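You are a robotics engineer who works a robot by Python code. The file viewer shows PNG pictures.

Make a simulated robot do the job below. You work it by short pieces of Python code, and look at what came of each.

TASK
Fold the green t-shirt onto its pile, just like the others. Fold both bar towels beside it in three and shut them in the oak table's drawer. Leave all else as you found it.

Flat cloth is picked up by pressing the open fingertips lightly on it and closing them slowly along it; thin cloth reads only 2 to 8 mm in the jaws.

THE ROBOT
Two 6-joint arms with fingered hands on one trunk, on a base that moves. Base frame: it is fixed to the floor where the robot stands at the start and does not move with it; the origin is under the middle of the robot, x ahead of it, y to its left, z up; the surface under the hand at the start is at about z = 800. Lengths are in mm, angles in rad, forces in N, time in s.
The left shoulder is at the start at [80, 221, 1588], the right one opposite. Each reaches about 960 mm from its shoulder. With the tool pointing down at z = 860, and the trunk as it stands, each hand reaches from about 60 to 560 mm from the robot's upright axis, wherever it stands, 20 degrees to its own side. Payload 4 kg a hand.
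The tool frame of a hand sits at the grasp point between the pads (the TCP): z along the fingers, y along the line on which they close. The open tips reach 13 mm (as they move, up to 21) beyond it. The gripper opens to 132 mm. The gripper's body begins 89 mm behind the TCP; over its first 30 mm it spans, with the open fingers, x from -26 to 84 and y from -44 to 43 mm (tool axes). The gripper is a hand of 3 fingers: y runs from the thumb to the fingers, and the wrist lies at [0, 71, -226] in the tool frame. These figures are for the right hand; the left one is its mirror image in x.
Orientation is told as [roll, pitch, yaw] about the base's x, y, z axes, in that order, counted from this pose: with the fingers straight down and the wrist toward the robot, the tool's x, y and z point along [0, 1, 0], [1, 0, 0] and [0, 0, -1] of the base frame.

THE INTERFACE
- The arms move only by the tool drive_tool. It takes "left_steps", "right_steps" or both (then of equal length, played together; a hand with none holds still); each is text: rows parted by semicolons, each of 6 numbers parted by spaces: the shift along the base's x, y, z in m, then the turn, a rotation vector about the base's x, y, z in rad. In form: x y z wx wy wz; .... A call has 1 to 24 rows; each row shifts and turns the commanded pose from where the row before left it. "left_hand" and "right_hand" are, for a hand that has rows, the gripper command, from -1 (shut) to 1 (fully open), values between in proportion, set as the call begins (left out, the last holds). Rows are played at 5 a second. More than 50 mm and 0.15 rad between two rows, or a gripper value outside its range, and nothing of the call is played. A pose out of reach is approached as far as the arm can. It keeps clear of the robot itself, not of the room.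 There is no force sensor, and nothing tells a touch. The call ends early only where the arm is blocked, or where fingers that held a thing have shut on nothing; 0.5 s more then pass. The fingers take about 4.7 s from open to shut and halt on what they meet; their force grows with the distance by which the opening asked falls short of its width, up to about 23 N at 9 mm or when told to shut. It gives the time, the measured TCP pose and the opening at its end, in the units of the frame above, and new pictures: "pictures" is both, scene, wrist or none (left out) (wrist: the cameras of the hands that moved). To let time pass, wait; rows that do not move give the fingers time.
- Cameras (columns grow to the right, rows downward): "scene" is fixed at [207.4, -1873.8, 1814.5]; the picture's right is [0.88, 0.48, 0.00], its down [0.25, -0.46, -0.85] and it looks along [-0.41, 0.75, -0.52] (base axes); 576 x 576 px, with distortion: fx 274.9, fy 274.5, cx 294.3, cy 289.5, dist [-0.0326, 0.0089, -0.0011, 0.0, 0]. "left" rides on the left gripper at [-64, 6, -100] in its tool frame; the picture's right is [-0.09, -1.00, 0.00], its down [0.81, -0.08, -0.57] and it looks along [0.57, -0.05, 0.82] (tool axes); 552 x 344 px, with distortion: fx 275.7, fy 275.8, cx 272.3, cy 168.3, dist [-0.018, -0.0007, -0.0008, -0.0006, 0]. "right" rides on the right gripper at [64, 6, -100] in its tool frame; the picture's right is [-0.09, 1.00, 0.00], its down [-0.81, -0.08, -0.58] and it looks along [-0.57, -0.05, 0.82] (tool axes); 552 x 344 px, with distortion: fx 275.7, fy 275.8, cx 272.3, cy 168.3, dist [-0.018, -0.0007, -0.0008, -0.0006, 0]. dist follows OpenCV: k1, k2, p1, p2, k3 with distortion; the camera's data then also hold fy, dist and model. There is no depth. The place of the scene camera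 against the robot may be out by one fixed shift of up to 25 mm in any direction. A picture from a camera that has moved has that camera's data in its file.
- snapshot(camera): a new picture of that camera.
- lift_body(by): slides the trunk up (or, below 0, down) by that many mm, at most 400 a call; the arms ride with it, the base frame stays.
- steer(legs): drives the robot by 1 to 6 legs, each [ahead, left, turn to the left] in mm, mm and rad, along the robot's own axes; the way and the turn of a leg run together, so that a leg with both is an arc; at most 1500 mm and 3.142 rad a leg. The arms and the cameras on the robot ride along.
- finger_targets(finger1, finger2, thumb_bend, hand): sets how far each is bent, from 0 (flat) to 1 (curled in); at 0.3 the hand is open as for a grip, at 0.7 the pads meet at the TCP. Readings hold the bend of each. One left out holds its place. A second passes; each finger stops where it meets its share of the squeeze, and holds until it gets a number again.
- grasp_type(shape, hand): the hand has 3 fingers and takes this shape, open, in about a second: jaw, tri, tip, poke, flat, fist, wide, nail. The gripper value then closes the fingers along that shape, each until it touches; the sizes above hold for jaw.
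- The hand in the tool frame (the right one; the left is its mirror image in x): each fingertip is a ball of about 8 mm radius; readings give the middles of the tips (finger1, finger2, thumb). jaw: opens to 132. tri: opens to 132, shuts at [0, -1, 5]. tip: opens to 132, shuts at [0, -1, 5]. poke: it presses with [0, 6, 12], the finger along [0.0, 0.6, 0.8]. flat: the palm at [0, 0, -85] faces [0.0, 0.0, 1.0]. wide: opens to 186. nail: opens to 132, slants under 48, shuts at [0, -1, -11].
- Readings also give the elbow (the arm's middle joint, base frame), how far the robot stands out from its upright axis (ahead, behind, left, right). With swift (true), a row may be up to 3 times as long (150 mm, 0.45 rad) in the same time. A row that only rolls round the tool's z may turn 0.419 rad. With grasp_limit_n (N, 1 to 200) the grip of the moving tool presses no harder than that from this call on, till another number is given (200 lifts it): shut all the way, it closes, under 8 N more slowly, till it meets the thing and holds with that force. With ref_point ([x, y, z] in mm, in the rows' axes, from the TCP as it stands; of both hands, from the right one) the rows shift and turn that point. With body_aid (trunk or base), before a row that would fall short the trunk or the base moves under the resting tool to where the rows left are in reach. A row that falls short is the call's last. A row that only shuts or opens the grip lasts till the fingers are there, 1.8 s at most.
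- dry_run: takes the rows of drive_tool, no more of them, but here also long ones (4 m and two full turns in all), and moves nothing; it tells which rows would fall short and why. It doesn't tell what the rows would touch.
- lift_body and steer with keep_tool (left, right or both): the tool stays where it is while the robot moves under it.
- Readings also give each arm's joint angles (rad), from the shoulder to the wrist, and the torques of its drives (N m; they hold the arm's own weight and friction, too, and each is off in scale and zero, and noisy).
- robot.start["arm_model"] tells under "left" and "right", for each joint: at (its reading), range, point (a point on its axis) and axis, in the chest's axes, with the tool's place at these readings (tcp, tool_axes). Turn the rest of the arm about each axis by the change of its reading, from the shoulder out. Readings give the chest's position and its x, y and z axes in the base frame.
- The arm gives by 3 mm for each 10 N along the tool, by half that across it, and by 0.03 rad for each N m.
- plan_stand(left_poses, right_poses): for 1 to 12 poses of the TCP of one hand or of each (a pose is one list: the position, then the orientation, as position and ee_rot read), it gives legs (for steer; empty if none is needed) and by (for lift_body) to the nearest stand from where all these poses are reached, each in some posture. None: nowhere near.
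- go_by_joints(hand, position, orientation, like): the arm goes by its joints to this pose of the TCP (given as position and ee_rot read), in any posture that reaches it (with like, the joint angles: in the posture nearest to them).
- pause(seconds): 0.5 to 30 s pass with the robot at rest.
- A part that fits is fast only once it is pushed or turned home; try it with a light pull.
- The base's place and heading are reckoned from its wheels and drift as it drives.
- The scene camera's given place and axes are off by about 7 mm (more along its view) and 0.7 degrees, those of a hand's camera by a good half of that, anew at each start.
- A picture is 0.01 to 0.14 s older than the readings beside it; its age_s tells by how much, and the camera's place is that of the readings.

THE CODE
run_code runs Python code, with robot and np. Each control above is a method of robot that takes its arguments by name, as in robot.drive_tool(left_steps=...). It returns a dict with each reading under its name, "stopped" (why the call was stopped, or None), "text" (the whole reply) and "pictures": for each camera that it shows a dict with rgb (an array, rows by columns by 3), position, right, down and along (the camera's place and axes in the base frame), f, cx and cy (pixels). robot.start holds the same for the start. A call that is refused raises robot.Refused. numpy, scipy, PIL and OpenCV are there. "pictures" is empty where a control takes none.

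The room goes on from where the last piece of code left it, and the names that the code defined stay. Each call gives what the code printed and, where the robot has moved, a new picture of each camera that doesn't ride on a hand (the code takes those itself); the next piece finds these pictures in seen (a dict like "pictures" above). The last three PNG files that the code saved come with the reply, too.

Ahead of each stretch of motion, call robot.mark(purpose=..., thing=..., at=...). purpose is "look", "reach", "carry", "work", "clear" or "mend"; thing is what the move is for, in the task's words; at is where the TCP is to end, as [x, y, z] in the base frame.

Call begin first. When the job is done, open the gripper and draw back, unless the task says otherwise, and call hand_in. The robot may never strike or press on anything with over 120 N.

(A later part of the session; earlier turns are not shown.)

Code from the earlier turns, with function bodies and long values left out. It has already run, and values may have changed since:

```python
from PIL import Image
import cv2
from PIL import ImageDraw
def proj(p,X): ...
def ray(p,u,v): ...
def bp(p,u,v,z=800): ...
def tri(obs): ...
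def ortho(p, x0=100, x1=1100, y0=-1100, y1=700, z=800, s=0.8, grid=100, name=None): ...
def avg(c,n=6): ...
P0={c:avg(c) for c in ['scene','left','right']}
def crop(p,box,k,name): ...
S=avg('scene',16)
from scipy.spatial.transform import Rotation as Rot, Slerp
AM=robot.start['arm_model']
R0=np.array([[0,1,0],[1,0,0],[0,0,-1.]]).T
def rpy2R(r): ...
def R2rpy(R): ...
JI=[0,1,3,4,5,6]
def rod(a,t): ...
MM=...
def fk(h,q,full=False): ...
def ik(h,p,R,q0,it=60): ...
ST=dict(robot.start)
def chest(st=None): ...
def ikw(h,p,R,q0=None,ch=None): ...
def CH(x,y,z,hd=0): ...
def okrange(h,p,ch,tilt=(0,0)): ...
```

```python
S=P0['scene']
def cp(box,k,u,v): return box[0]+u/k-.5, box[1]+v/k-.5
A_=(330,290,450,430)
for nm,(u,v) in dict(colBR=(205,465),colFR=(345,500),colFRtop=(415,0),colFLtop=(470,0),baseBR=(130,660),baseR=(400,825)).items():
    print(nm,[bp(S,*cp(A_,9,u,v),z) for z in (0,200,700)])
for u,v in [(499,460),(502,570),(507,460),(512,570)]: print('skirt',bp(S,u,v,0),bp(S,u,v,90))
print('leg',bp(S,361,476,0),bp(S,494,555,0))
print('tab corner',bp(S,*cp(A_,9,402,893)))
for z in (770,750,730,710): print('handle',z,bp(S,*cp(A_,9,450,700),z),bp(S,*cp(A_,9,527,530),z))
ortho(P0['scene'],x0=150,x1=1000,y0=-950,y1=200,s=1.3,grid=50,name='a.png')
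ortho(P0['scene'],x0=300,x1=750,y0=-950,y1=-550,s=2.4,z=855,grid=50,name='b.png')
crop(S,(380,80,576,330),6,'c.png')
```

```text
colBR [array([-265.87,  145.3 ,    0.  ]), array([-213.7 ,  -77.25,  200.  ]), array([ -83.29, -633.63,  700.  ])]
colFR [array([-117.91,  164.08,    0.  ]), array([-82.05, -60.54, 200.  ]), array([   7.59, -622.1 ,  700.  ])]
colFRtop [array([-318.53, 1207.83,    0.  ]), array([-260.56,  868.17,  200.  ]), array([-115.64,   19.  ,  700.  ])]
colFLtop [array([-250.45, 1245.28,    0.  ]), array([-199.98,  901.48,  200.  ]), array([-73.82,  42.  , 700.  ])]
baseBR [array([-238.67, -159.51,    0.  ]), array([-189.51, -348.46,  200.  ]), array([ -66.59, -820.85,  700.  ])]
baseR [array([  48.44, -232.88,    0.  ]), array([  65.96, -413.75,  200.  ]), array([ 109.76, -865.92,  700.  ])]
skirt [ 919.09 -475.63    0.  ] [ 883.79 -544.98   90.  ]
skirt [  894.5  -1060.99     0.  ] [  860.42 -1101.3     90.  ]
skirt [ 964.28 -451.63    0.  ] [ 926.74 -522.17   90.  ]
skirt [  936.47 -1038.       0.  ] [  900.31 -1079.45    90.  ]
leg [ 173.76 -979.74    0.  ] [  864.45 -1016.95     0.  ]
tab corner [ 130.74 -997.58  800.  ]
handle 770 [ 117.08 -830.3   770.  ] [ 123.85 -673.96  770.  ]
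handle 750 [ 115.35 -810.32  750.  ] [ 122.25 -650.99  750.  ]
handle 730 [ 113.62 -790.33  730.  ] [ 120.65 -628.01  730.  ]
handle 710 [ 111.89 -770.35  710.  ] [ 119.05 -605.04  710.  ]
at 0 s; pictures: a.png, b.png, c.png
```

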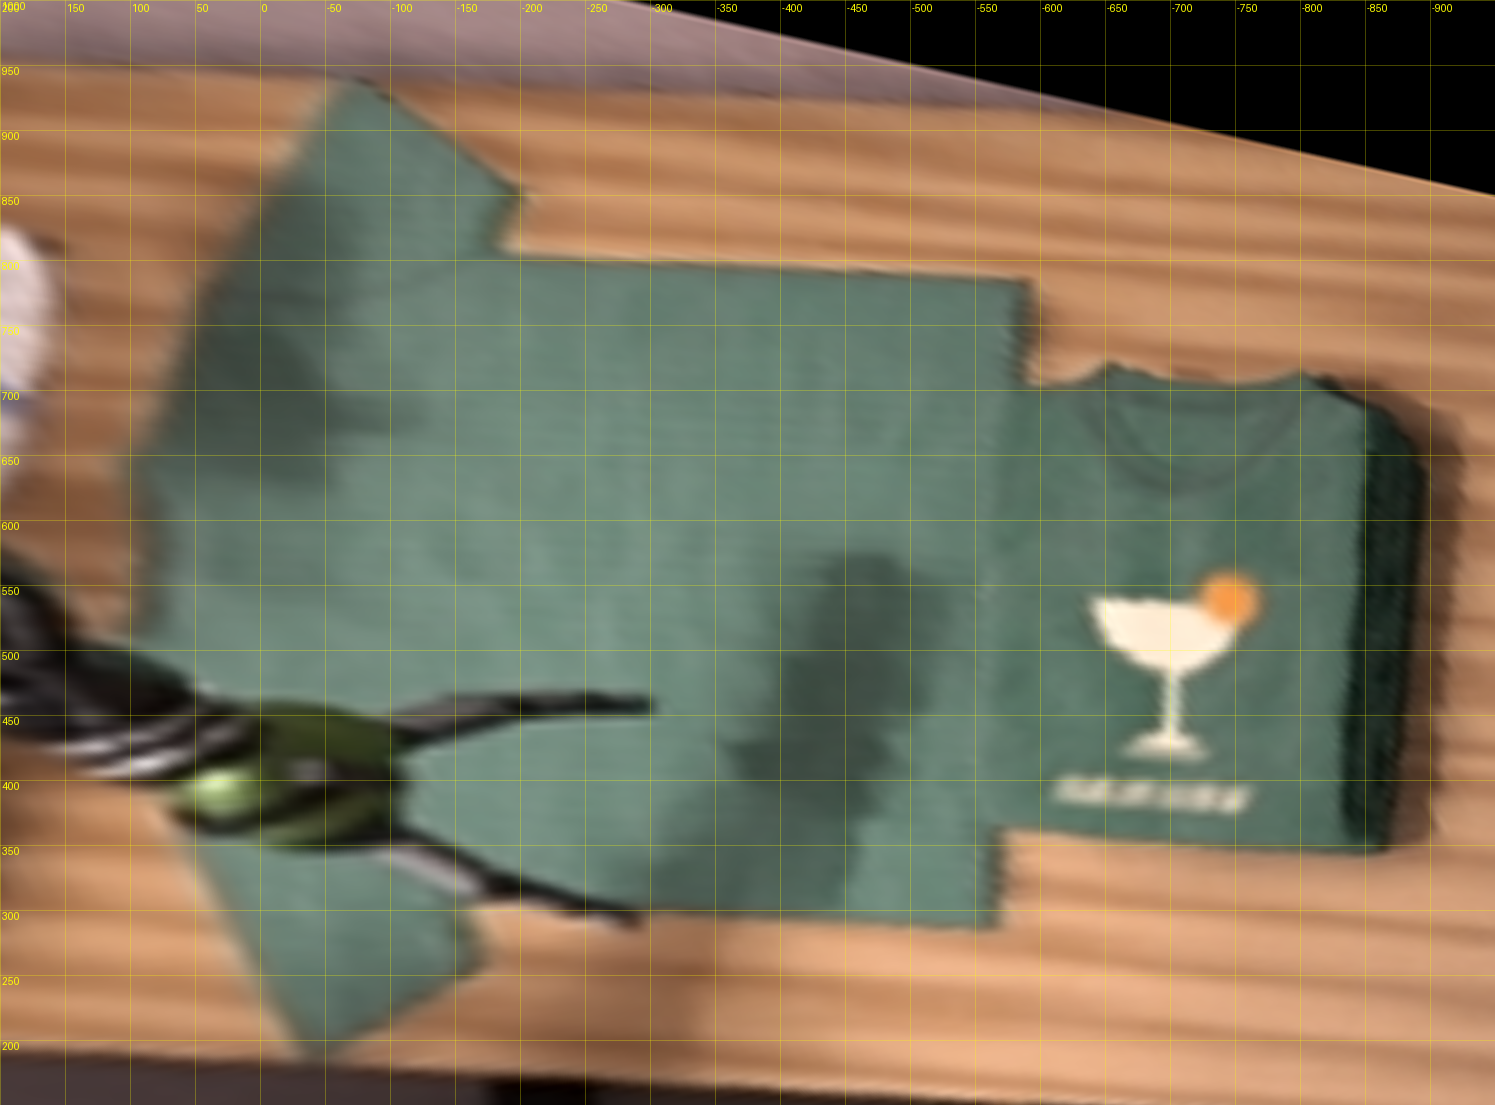

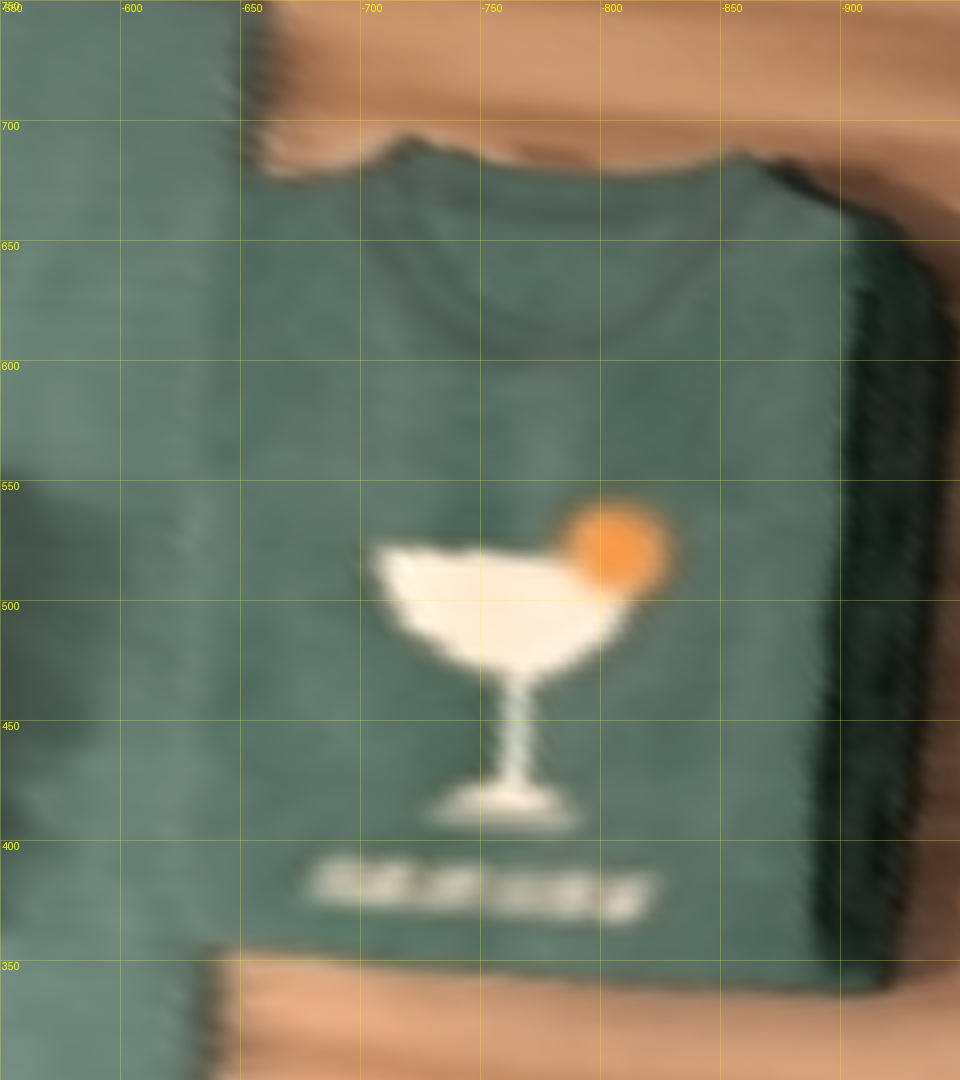

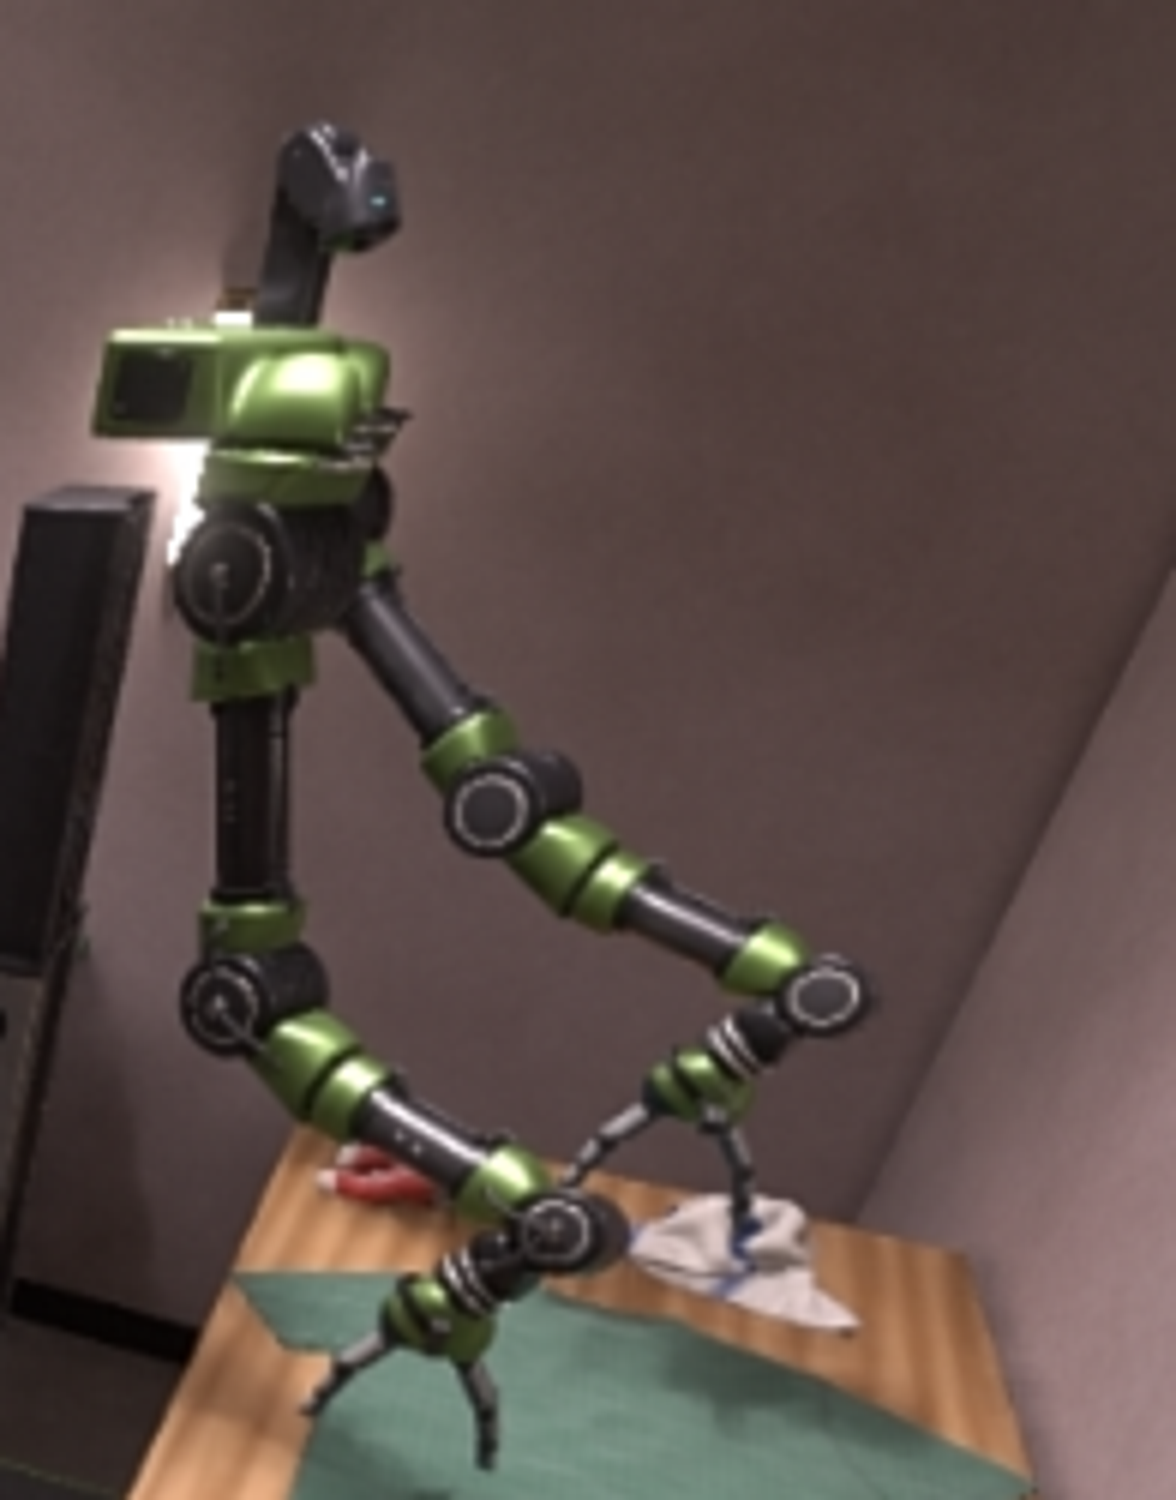

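```python
from scipy.interpolate import PchipInterpolator, CubicSpline
HS=('left','right')
CMD={}
LOG=[]
def upd(r):
    for k,v in r.items():
        if k not in('pictures',): ST[k]=v
    LOG.append({k:v for k,v in r.items() if k not in('pictures','text')})
    return r
def meas(h): return np.array(ST[h+'_position'],float),rpy2R(ST[h+'_ee_rot'])
def sync(hs=HS):
    for h in hs: CMD[h]=meas(h)
sync()
def RY(yaw,tx=0,ty=0):
    # yaw in deg; then tilt: fingers lean toward +x by tx, toward +y by ty (deg)
    return Rot.from_rotvec(np.radians([ty,-tx,0])).as_matrix()@rpy2R([0,0,np.radians(yaw)])
def gval(w): return float(np.clip(w/66-1,-1,1))
def dense(h,wps,n=400,start=None):
    p0,Rs=start or CMD[h]
    ps=[p0];Rl=[Rs]
    for w in wps:
        ps.append(np.array(w[0],float));Rl.append(Rl[-1] if w[1] is None else w[1])
    return np.array(ps),Rot.from_matrix(np.array(Rl))
def plan(W,v=40,w=0.13,ease=True,nmin=2,start=None):
    # W: hand -> list of (pos,R), same count for both hands. returns hand -> list of poses, one per row
    D={h:dense(h,W[h],start=None if start is None else start[h]) for h in W}
    K=len(next(iter(W.values())))
    seg=np.zeros(K)
    for h,(ps,Rs) in D.items():
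        seg=np.maximum(seg,np.maximum(np.linalg.norm(np.diff(ps,axis=0),axis=1)/v,(Rs[1:]*Rs[:-1].inv()).magnitude()/w))
    seg=np.maximum(seg,1e-3);T=np.r_[0,np.cumsum(seg)]
    F={h:(PchipInterpolator(T,ps),Slerp(T,Rs)) for h,(ps,Rs) in D.items()}
    tt=np.linspace(0,T[-1],600);c=np.zeros(599)
    for h,(f,s) in F.items():
        Rr=s(tt);c=np.maximum(c,np.maximum(np.linalg.norm(np.diff(f(tt),axis=0),axis=1)/v,(Rr[1:]*Rr[:-1].inv()).magnitude()/w))
    C=np.r_[0,np.cumsum(c+1e-9)]
    n=max(nmin,1)
    while True:
        wt=np.ones(n)
        if ease and n>=3: wt[0]=wt[-1]=.5
        if ease and n>=7: wt[0]=wt[-1]=.35;wt[1]=wt[-2]=.75
        if wt.sum()>=C[-1]:break
        n+=1
    u=np.interp(np.cumsum(wt)/wt.sum()*C[-1],C,tt)
    return {h:[(f(x),s(min(x,T[-1])).as_matrix()) for x in u] for h,(f,s) in F.items()}
def rows(prev,poses):
    out=[]
    for p,R in poses:
        d=(p-prev[0])/1000;w=Rot.from_matrix(R@prev[1].T).as_rotvec();prev=(p,R)
        out.append(' '.join('%.6f'%x for x in np.r_[d,w]))
    return '; '.join(out)
def check(PL,ch=None,q0=None,verbose=True):
    res={};ok=True
    for h,poses in PL.items():
        q=np.array(ST[h+'_joint angles'] if q0 is None else q0[h]);worst=(0,0,-1);mj=0;mg=9;mgj=-1
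        for i,(p,R) in enumerate(poses):
            qn,e,a=ikw(h,p,R,q,ch);mj=max(mj,np.abs(qn-q).max());q=qn
            if e+a*200>worst[0]+worst[1]*200: worst=(e,a,i)
            m=np.minimum(q-MM[h]['rg'][:,0],MM[h]['rg'][:,1]-q);m[2]=9
            if m.min()<mg: mg=m.min();mgj=(int(m.argmin()),i)
        res[h]=q
        if worst[0]>2 or worst[1]>.015: ok=False
        if verbose: print(' ',h,'rows',len(poses),'worst %.1fmm %.3frad @%d'%worst,'maxstep %.2f'%mj,'margin %.2f'%mg,mgj,'q',q)
    return ok,res
def show(r=None):
    for h in HS:
        p,R=meas(h)
        print(' ',h,p,'err',p-CMD[h][0],'rot err %.3f'%Rot.from_matrix(R@CMD[h][1].T).magnitude(),'w',ST[h+'_gripper_width'],'tips z',[round((p+R@np.array(t))[2]-8,1) for t in ST[h+'_fingertips']])
    print('  t',ST['t'],'stopped',ST['stopped'],'base',ST['robot x, y, heading'],'chest',ST['chest position'])
def play(PL,lw=None,rw=None,quiet=False,**kw):
    n=len(next(iter(PL.values())));k=int(np.ceil(n/24));cuts=np.linspace(0,n,k+1).round().astype(int)
    for a,b in zip(cuts[:-1],cuts[1:]):
        args=dict(kw)
        for h in PL: args[h+'_steps']=rows(CMD[h],PL[h][a:b])
        if a==0:
            if lw is not None: args['left_hand']=gval(lw)
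            if rw is not None: args['right_hand']=gval(rw)
        r=upd(robot.drive_tool(**args))
        for h in PL: CMD[h]=PL[h][b-1]
        if r['stopped']:
            print('STOPPED',r['stopped']);print(r['text'][:600]);break
    if not quiet: show()
    return r
def dry(PL):
    n=len(next(iter(PL.values())));idx=np.unique(np.linspace(0,n-1,min(n,24)).round().astype(int))
    r=robot.dry_run(**{h+'_steps':rows(CMD[h],[PL[h][i] for i in idx]) for h in PL});print(r['text'][:900])
def arc(p0,p1,hfrac=.92,n=8):
    p0=np.array(p0,float);p1=np.array(p1,float);r=np.linalg.norm((p1-p0)[:2])/2
    return [p0+(p1-p0)*(1-np.cos(t))/2+np.array([0,0,r*hfrac*np.sin(t)]) for t in np.linspace(0,np.pi,n+1)[1:]]
def seed(h,p,R,ch):
    # solve from the usual posture by turning the yaw gradually
    q=np.array(robot.start[h+'_joint angles']);y=R2rpy(R)[2]
    for f in np.linspace(.3,1,6): q,e,a=ikw(h,p,Rot.from_euler('z',-(1-f)*y).as_matrix()@R,q,ch)
    return q
def test(W,ch):
    st={h:(np.array(W[h][0][0],float),W[h][0][1]) for h in W}
    return check(plan({h:W[h][1:] for h in W},start=st),ch,{h:seed(h,*st[h],ch) for h in W})
for bx,cz in [(0,1480),(0,1440),(30,1480),(30,1520)]:
    print('near',bx,cz)
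    test({'left':[((245,-80,820),RY(-90))]+[(p,RY(-90,-15*i/7)) for i,p in enumerate(arc((245,-80,820),(620,-95,825)))],
      'right':[((305,-555,820),RY(90))]+[(p,RY(90,-15*i/7)) for i,p in enumerate(arc((305,-555,820),(515,-565,825)))]},CH(bx,-315,cz))
for bx,cz,t in [(200,1350,0),(200,1350,10),(200,1400,15),(170,1350,15),(200,1320,10)]:
    print('far',bx,cz,t)
    test({'left':[((880,-110,820),RY(-90,t))]+[(p,RY(-90,t+(25-t)*i/7)) for i,p in enumerate(arc((880,-110,820),(490,-90,825)))],
      'right':[((768,-575,820),RY(90))]+[(p,RY(90,25*i/7)) for i,p in enumerate(arc((768,-575,820),(555,-565,825)))]},CH(bx,-315,cz))
PL=plan({'left':[((250,235,1000),RY(-90))],'right':[((310,-240,1000),RY(90))]});check(PL);dry(PL)
```

```text
near 0 1480
  left rows 16 worst 19.8mm 0.090rad @7 maxstep 0.38 margin 0.00 (5, 4) q [-0.12  0.69  0.    0.52 -0.64 -1.56 -1.42]
  right rows 16 worst 0.0mm 0.000rad @13 maxstep 0.13 margin 0.10 (5, 7) q [-0.08  0.35  0.    1.04 -0.68 -1.68 -1.56]
near 0 1440
  left rows 16 worst 38.8mm 0.176rad @7 maxstep 0.31 margin 0.00 (5, 3) q [-0.12  0.88  0.    0.21 -0.67 -1.48 -1.35]
  right rows 16 worst 0.0mm 0.000rad @13 maxstep 0.12 margin 0.01 (5, 7) q [-0.08  0.32  0.    1.2  -0.69 -1.79 -1.65]
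near 30 1480
  left rows 16 worst 23.6mm 0.108rad @7 maxstep 0.32 margin 0.00 (5, 4) q [-0.13  0.8   0.    0.24 -0.67 -1.44 -1.31]
  right rows 16 worst 0.0mm 0.000rad @13 maxstep 0.12 margin 0.09 (5, 8) q [-0.09  0.25  0.    1.18 -0.68 -1.72 -1.58]
near 30 1520
  left rows 16 worst 28.2mm 0.021rad @15 maxstep 0.38 margin 0.00 (5, 6) q [-0.13  0.67  0.    0.43 -0.64 -1.48 -1.35]
  right rows 16 worst 0.0mm 0.000rad @13 maxstep 0.14 margin 0.18 (5, 8) q [-0.09  0.3   0.    0.99 -0.67 -1.61 -1.5 ]
far 200 1350 0
  left rows 17 worst 183.2mm 1.939rad @0 maxstep 0.69 margin 0.00 (6, 0) q [-0.14 -0.39  0.    2.43 -0.76 -1.68  3.  ]
  right rows 17 worst 0.0mm 0.000rad @14 maxstep 0.10 margin 0.05 (5, 7) q [-0.22 -0.54  0.    2.28 -0.77 -1.51 -1.24]
far 200 1350 10
  left rows 17 worst 23.2mm 0.106rad @8 maxstep 0.18 margin 0.00 (5, 5) q [-0.54 -0.7   0.    2.35 -0.81 -1.68 -0.96]
  right rows 17 worst 0.0mm 0.000rad @14 maxstep 0.10 margin 0.05 (5, 7) q [-0.22 -0.54  0.    2.28 -0.77 -1.51 -1.24]
far 200 1400 15
  left rows 17 worst 187.6mm 2.073rad @1 maxstep 0.48 margin 0.00 (6, 0) q [-0.15 -0.39  0.    2.29 -0.75 -1.58  3.  ]
  right rows 17 worst 0.0mm 0.000rad @14 maxstep 0.11 margin 0.16 (5, 6) q [-0.22 -0.54  0.    2.13 -0.78 -1.41 -1.13]
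far 170 1350 15
  left rows 17 worst 193.9mm 2.148rad @0 maxstep 0.46 margin 0.00 (6, 0) q [-0.12 -0.31  0.    2.37 -0.75 -1.68  3.  ]
  right rows 17 worst 0.0mm 0.000rad @14 maxstep 0.11 margin 0.07 (5, 7) q [-0.19 -0.45  0.    2.23 -0.76 -1.52 -1.28]
far 200 1320 10
  left rows 17 worst 38.0mm 0.172rad @9 maxstep 0.19 margin 0.00 (5, 5) q [-0.54 -0.69  0.    2.44 -0.82 -1.74 -1.02]
  right rows 17 worst 3.4mm 0.015rad @7 maxstep 0.10 margin 0.00 (5, 5) q [-0.22 -0.53  0.    2.36 -0.77 -1.58 -1.3 ]
  left rows 14 worst 100.1mm 0.427rad @5 maxstep 0.21 margin 0.00 (5, 0) q [-0.32 -0.55  0.    2.17 -0.68 -1.81 -1.35]
  right rows 14 worst 0.3mm 0.001rad @1 maxstep 0.10 margin 0.00 (5, 1) q [-0.22 -0.39  0.    2.07 -0.7  -1.79 -1.47]
left hand would fall short: row 1, 2, 3, 4, 5, 6, 7, 8, 9, 10, 11, 12, 13, 14 (row 1: joint 5 at its end (1 is at the shoulder); short by 8.0 mm and 0.035 rad; another posture of the arm reaches the last pose; with body_aid the robot looks for a place from which the rows are in reach)
left fingertips at the last pose, as now bent (base frame): [[237.0, 162.0, 996.0], [261.0, 162.0, 996.0], [249.0, 311.0, 997.0]]
right fingertips at the last pose, as now bent (base frame): [[297.0, -165.0, 996.0], [321.0, -165.0, 996.0], [309.0, -314.0, 997.0]]
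at 0 s; pictures: scene
```

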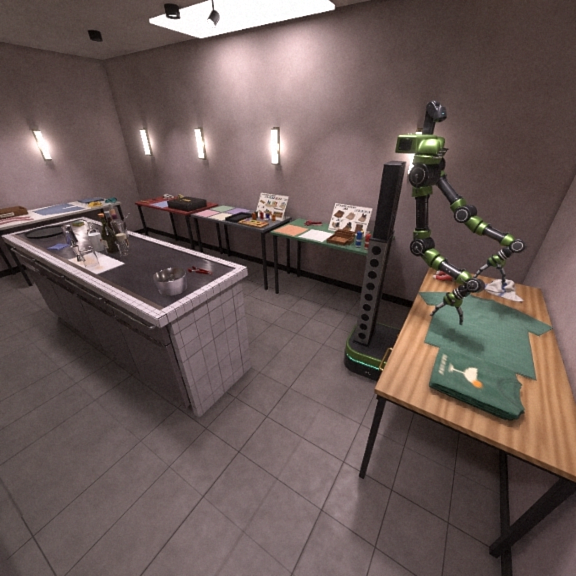

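```python
def prof(a,b,c,n=8): return np.interp(np.arange(1,n+1)/n,[0,.5,1],[a,b,c])
for bx,cz in [(0,1480),(20,1490),(40,1500)]:
    print('near',bx,cz)
    test({'left':[((245,-80,815),RY(-90))]+[(p,RY(y)) for y,p in zip(prof(-90,-120,-110),arc((245,-80,820),(620,-95,825),.85))],
      'right':[((305,-555,815),RY(90))]+[(p,RY(y)) for y,p in zip(prof(90,100,100),arc((305,-555,820),(515,-565,825),.85))]},CH(bx,-315,cz))
for bx,cz,t in [(200,1350,10),(180,1350,12),(180,1330,10)]:
    print('far',bx,cz,t)
    test({'left':[((880,-110,815),RY(-120,t))]+[(p,RY(y,tt)) for y,tt,p in zip(prof(-120,-125,-100),prof(t,20,20),arc((880,-110,820),(490,-90,825),.85))],
      'right':[((768,-575,815),RY(100))]+[(p,RY(y,tt)) for y,tt,p in zip(prof(100,110,100),prof(0,10,20),arc((768,-575,820),(555,-565,825),.85))]},CH(bx,-315,cz))
PL=plan({'left':[((560,-20,1000),RY(-30)),((470,110,990),RY(-75)),((250,235,990),RY(-90))],'right':[((372,-400,905),RY(25)),((350,-310,940),RY(65)),((300,-240,990),RY(90))]},v=45,w=.145);check(PL);dry(PL)
```

```text
near 0 1480
  left rows 16 worst 0.0mm 0.000rad @13 maxstep 0.19 margin 0.26 (5, 4) q [-0.13  0.43  0.    0.93 -0.72 -1.28 -1.6 ]
  right rows 16 worst 0.0mm 0.000rad @13 maxstep 0.09 margin 0.28 (5, 5) q [-0.09  0.13  0.    1.37 -0.7  -1.46 -1.59]
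near 20 1490
  left rows 16 worst 0.0mm 0.000rad @13 maxstep 0.19 margin 0.29 (5, 4) q [-0.14  0.37  0.    1.   -0.72 -1.28 -1.6 ]
  right rows 16 worst 0.0mm 0.000rad @13 maxstep 0.09 margin 0.31 (5, 5) q [-0.1   0.08  0.    1.4  -0.7  -1.45 -1.57]
near 40 1500
  left rows 16 worst 0.0mm 0.000rad @13 maxstep 0.18 margin 0.31 (3, 5) q [-0.14  0.32  0.    1.05 -0.72 -1.29 -1.6 ]
  right rows 16 worst 0.0mm 0.000rad @13 maxstep 0.09 margin 0.33 (5, 5) q [-0.1   0.03  0.    1.43 -0.7  -1.44 -1.55]
far 200 1350 10
  left rows 17 worst 6.8mm 0.018rad @11 maxstep 0.18 margin 0.00 (3, 11) q [-0.51 -0.68  0.    2.35 -0.82 -1.63 -1.18]
  right rows 17 worst 0.0mm 0.000rad @14 maxstep 0.10 margin 0.19 (3, 12) q [-0.21 -0.52  0.    2.28 -0.77 -1.47 -1.45]
far 180 1350 12
  left rows 17 worst 149.3mm 1.638rad @16 maxstep 0.21 margin 0.00 (6, 0) q [-0.19 -0.34  0.    2.37 -0.77 -1.66  3.  ]
  right rows 17 worst 0.0mm 0.000rad @14 maxstep 0.10 margin 0.24 (3, 12) q [-0.19 -0.46  0.    2.24 -0.76 -1.48 -1.48]
far 180 1330 10
  left rows 17 worst 145.5mm 1.597rad @16 maxstep 0.20 margin 0.00 (6, 0) q [-0.19 -0.34  0.    2.42 -0.77 -1.7   3.  ]
  right rows 17 worst 0.0mm 0.000rad @14 maxstep 0.10 margin 0.19 (3, 12) q [-0.19 -0.45  0.    2.3  -0.76 -1.52 -1.52]
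  left rows 17 worst 31.5mm 0.137rad @7 maxstep 0.20 margin 0.00 (5, 3) q [-0.32 -0.55  0.    2.14 -0.67 -1.79 -1.33]
  right rows 17 worst 0.0mm 0.000rad @7 maxstep 0.09 margin 0.01 (5, 0) q [-0.23 -0.42  0.    2.06 -0.69 -1.77 -1.44]
left hand would fall short: row 4, 5, 6, 7, 8, 9, 10, 11, 12, 13, 14, 15, 16, 17 (row 4: joint 5 at its end (1 is at the shoulder); short by 10.0 mm and 0.122 rad; another posture of the arm reaches the last pose; with body_aid the robot looks for a place from which the rows are in reach)
left fingertips at the last pose, as now bent (base frame): [[236.0, 162.0, 986.0], [260.0, 162.0, 986.0], [248.0, 311.0, 987.0]]
right fingertips at the last pose, as now bent (base frame): [[287.0, -165.0, 986.0], [311.0, -165.0, 986.0], [299.0, -314.0, 987.0]]
at 0 s; pictures: scene
```

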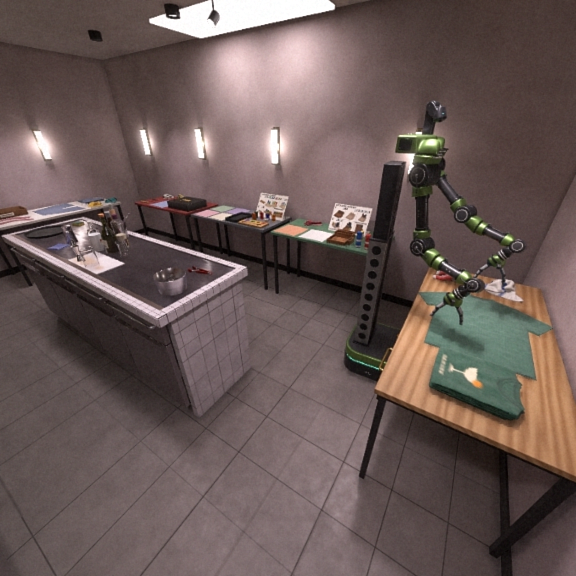

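```python
def planj(G,v=45,w=.14,bump=None,n=8,qg=None):
    W={};c,A=chest()
    for h,(p,R) in G.items():
        q0=ikw(h,*CMD[h])[0]
        if qg and h in qg: q1=qg[h]
        else:
            q1=q0.copy();sl=Slerp([0,1],Rot.from_matrix([CMD[h][1],R]))
            for f in np.linspace(0,1,9)[1:]: q1,e,a=ikw(h,CMD[h][0]*(1-f)+np.array(p)*f,sl(f).as_matrix(),q1)
            if e>1 or a>.01: q1=seed(h,p,R,None)
        pe,Re=fk(h,q1); 
        if np.linalg.norm(A@pe+c-p)>2: print('goal not reached',h,A@pe+c-p)
        W[h]=[]
        for f in np.linspace(0,1,n+1)[1:-1]:
            pp,RR=fk(h,q0+(q1-q0)*f);W[h].append((A@pp+c+np.array([0,0,(bump or {}).get(h,0)*np.sin(np.pi*f)]),A@RR))
        W[h].append((np.array(p,float),R))
    return plan(W,v=v,w=w)
def path(PL,k=3):
    for h in PL: print(h,[tuple(p.round().astype(int).tolist()) for p,R in PL[h][::k]])
PL=planj({'left':((250,235,990),RY(-90)),'right':((300,-240,990),RY(90))});ok,_=check(PL);path(PL);dry(PL)
```

```text
left rows 15 worst 0.1mm 0.000rad @2 maxstep 0.14 margin 0.05 (5, 0) q [-0.32 -0.55  0.    2.14 -0.67 -1.79 -1.33]
  right rows 15 worst 0.0mm 0.000rad @2 maxstep 0.07 margin 0.01 (5, 0) q [-0.23 -0.42  0.    2.06 -0.69 -1.77 -1.44]
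left [(564, -45, 1001), (534, 3, 940), (467, 65, 910), (374, 138, 920), (281, 210, 966)]
right [(376, -418, 899), (378, -364, 906), (364, -311, 923), (338, -269, 948), (310, -245, 978)]
every row is in reach
left fingertips at the last pose, as now bent (base frame): [[236.0, 162.0, 986.0], [260.0, 162.0, 986.0], [248.0, 311.0, 987.0]]
right fingertips at the last pose, as now bent (base frame): [[287.0, -165.0, 986.0], [311.0, -165.0, 986.0], [299.0, -314.0, 987.0]]
at 0 s; pictures: scene
```

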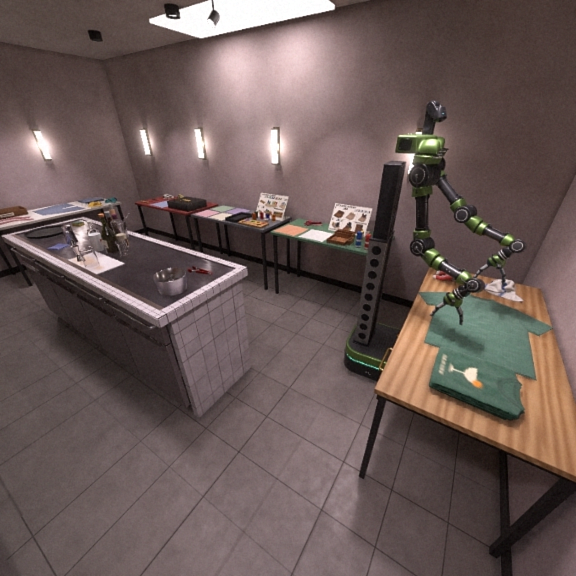

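```python
def steer(legs,**kw):
    r=upd(robot.steer(legs=legs,**kw));sync();show();return r
def lift(by,**kw):
    r=upd(robot.lift_body(by=by,**kw));sync();show();return r
PIC={}
def snap(tag,cs=('left','right','scene'),n=4):
    PIC[tag]={c:avg(c,n if c!='scene' else 2*n) for c in cs};PIC[tag]['st']=dict(ST);return PIC[tag]
def big(p,name,k=2): Image.fromarray(p['rgb']).resize((int(p['rgb'].shape[1]*k),int(p['rgb'].shape[0]*k)),Image.BICUBIC).save(name)
PIC['0']=P0
robot.mark(purpose='reach',thing='green t-shirt',at=[250,-80,890])
play(PL,lw=100,rw=70)
print(ST['left_fingertips'],ST['right_fingertips'],ST['left_bend'],ST['right_bend'])
a=snap('1')
steer([[0,-315,0]])
b=snap('2')
big(b['left'],'a.png');big(b['right'],'b.png');ortho(b['scene'],name='c.png')
```

```text
left [247.9 236.2 991.2] err [-2.1  1.2  1.2] rot err 0.005 w 99.5 tips z [np.float64(977.4), np.float64(977.6), np.float64(979.1)]
  right [ 299.3 -239.   991.2] err [-0.7  1.   1.2] rot err 0.005 w 69.2 tips z [np.float64(978.3), np.float64(978.8), np.float64(979.2)]
  t 3.5 stopped None base [-0.7, -1.8, -0.002] chest [0.3, -0.0, 1587.4]
[[-11.8, 56.5, 6.0], [12.3, 56.9, 5.7], [-0.3, -58.8, 3.9]] [[12.1, 42.5, 5.1], [-12.1, 41.9, 4.6], [-0.1, -44.3, 3.8]] [0.4, 0.4, 0.4] [0.49, 0.49, 0.49]
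  left [247.8 -73.  991.2] err [0. 0. 0.] rot err 0.000 w 99.5 tips z [np.float64(977.3), np.float64(977.4), np.float64(979.3)]
  right [ 301.5 -548.   990.8] err [0. 0. 0.] rot err 0.000 w 69.2 tips z [np.float64(978.0), np.float64(978.5), np.float64(978.7)]
  t 6.3 stopped None base [0.6, -313.9, 0.003] chest [1.2, -311.1, 1587.4]
at 6 s; pictures: scene, a.png, b.png, c.png
```

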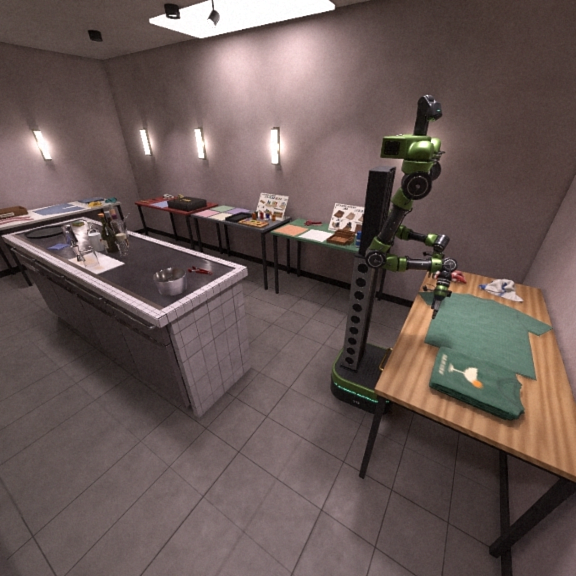

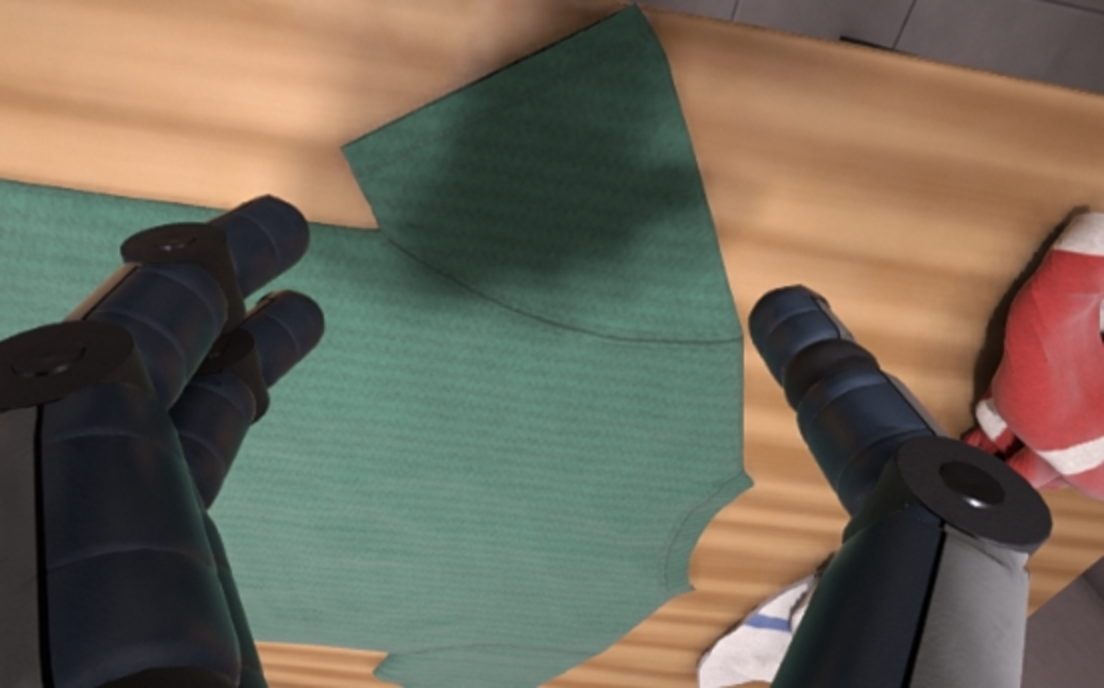

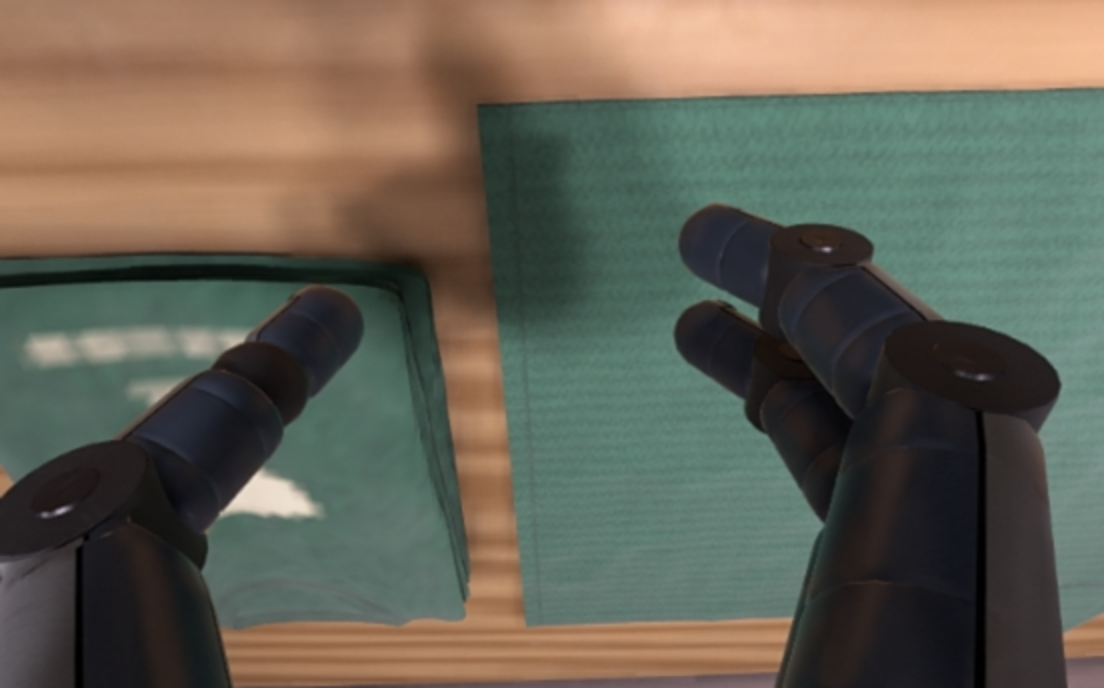

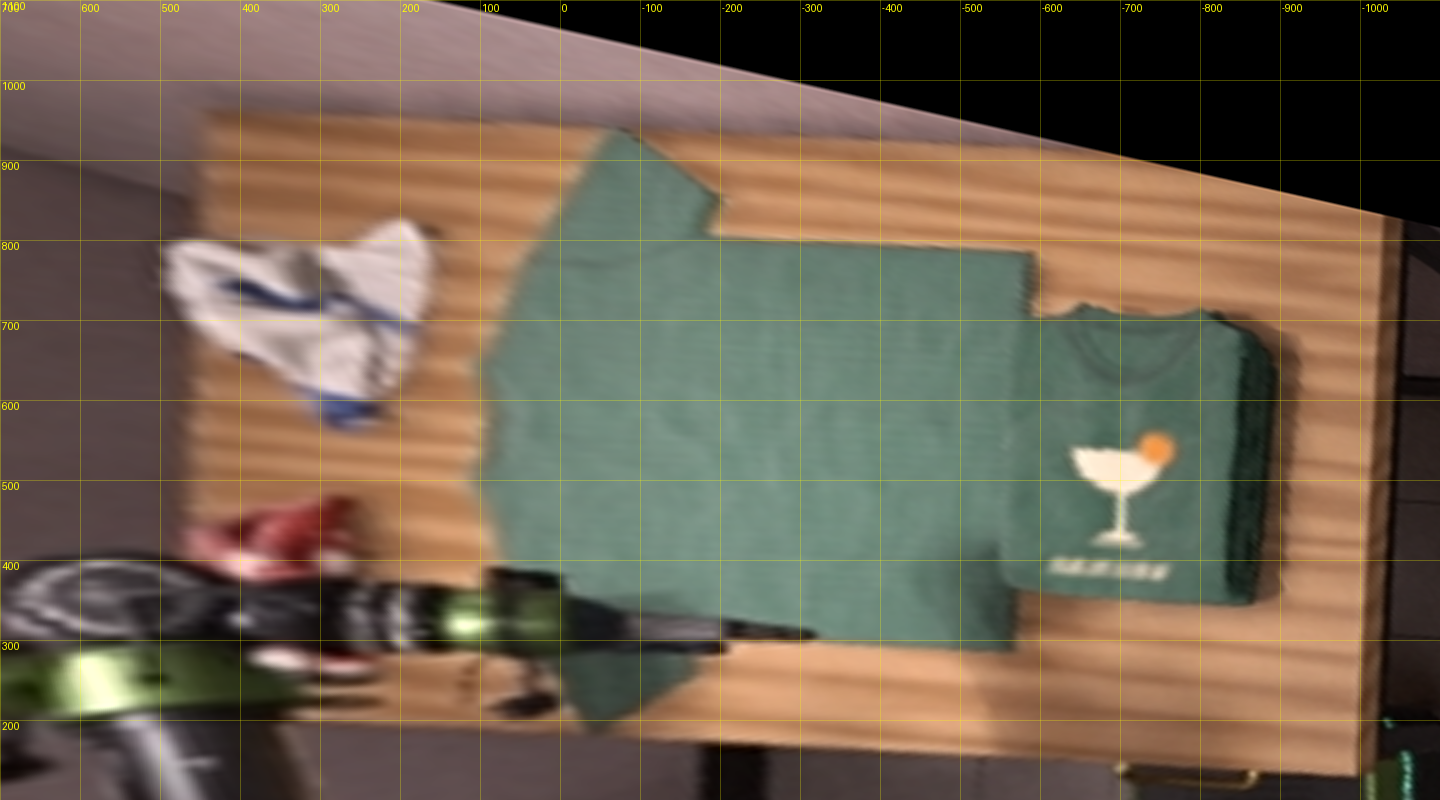

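```python
lift(-100)
c=snap('3')
big(c['left'],'a.png');big(c['right'],'b.png')
def both(tag,name,z=800,**kw):
    ims=[ortho(PIC[tag][c],z=z,**kw) for c in HS if c in PIC[tag]]
    W=Image.new('RGB',(ims[0].width,sum(i.height for i in ims)))
    for k,i in enumerate(ims): W.paste(i,(0,k*ims[0].height))
    W.save(name)
both('2','c.png',x0=150,x1=1000,y0=-950,y1=400,s=.9)
```

```text
left [248.  -71.6 891. ] err [0. 0. 0.] rot err 0.000 w 99.5 tips z [np.float64(877.1), np.float64(877.4), np.float64(879.0)]
  right [ 301.9 -546.6  891.4] err [0. 0. 0.] rot err 0.000 w 69.2 tips z [np.float64(878.5), np.float64(879.1), np.float64(879.4)]
  t 8.1 stopped None base [0.6, -313.8, 0.003] chest [1.1, -309.1, 1487.7]
at 8 s; pictures: scene, a.png, b.png, c.png
```

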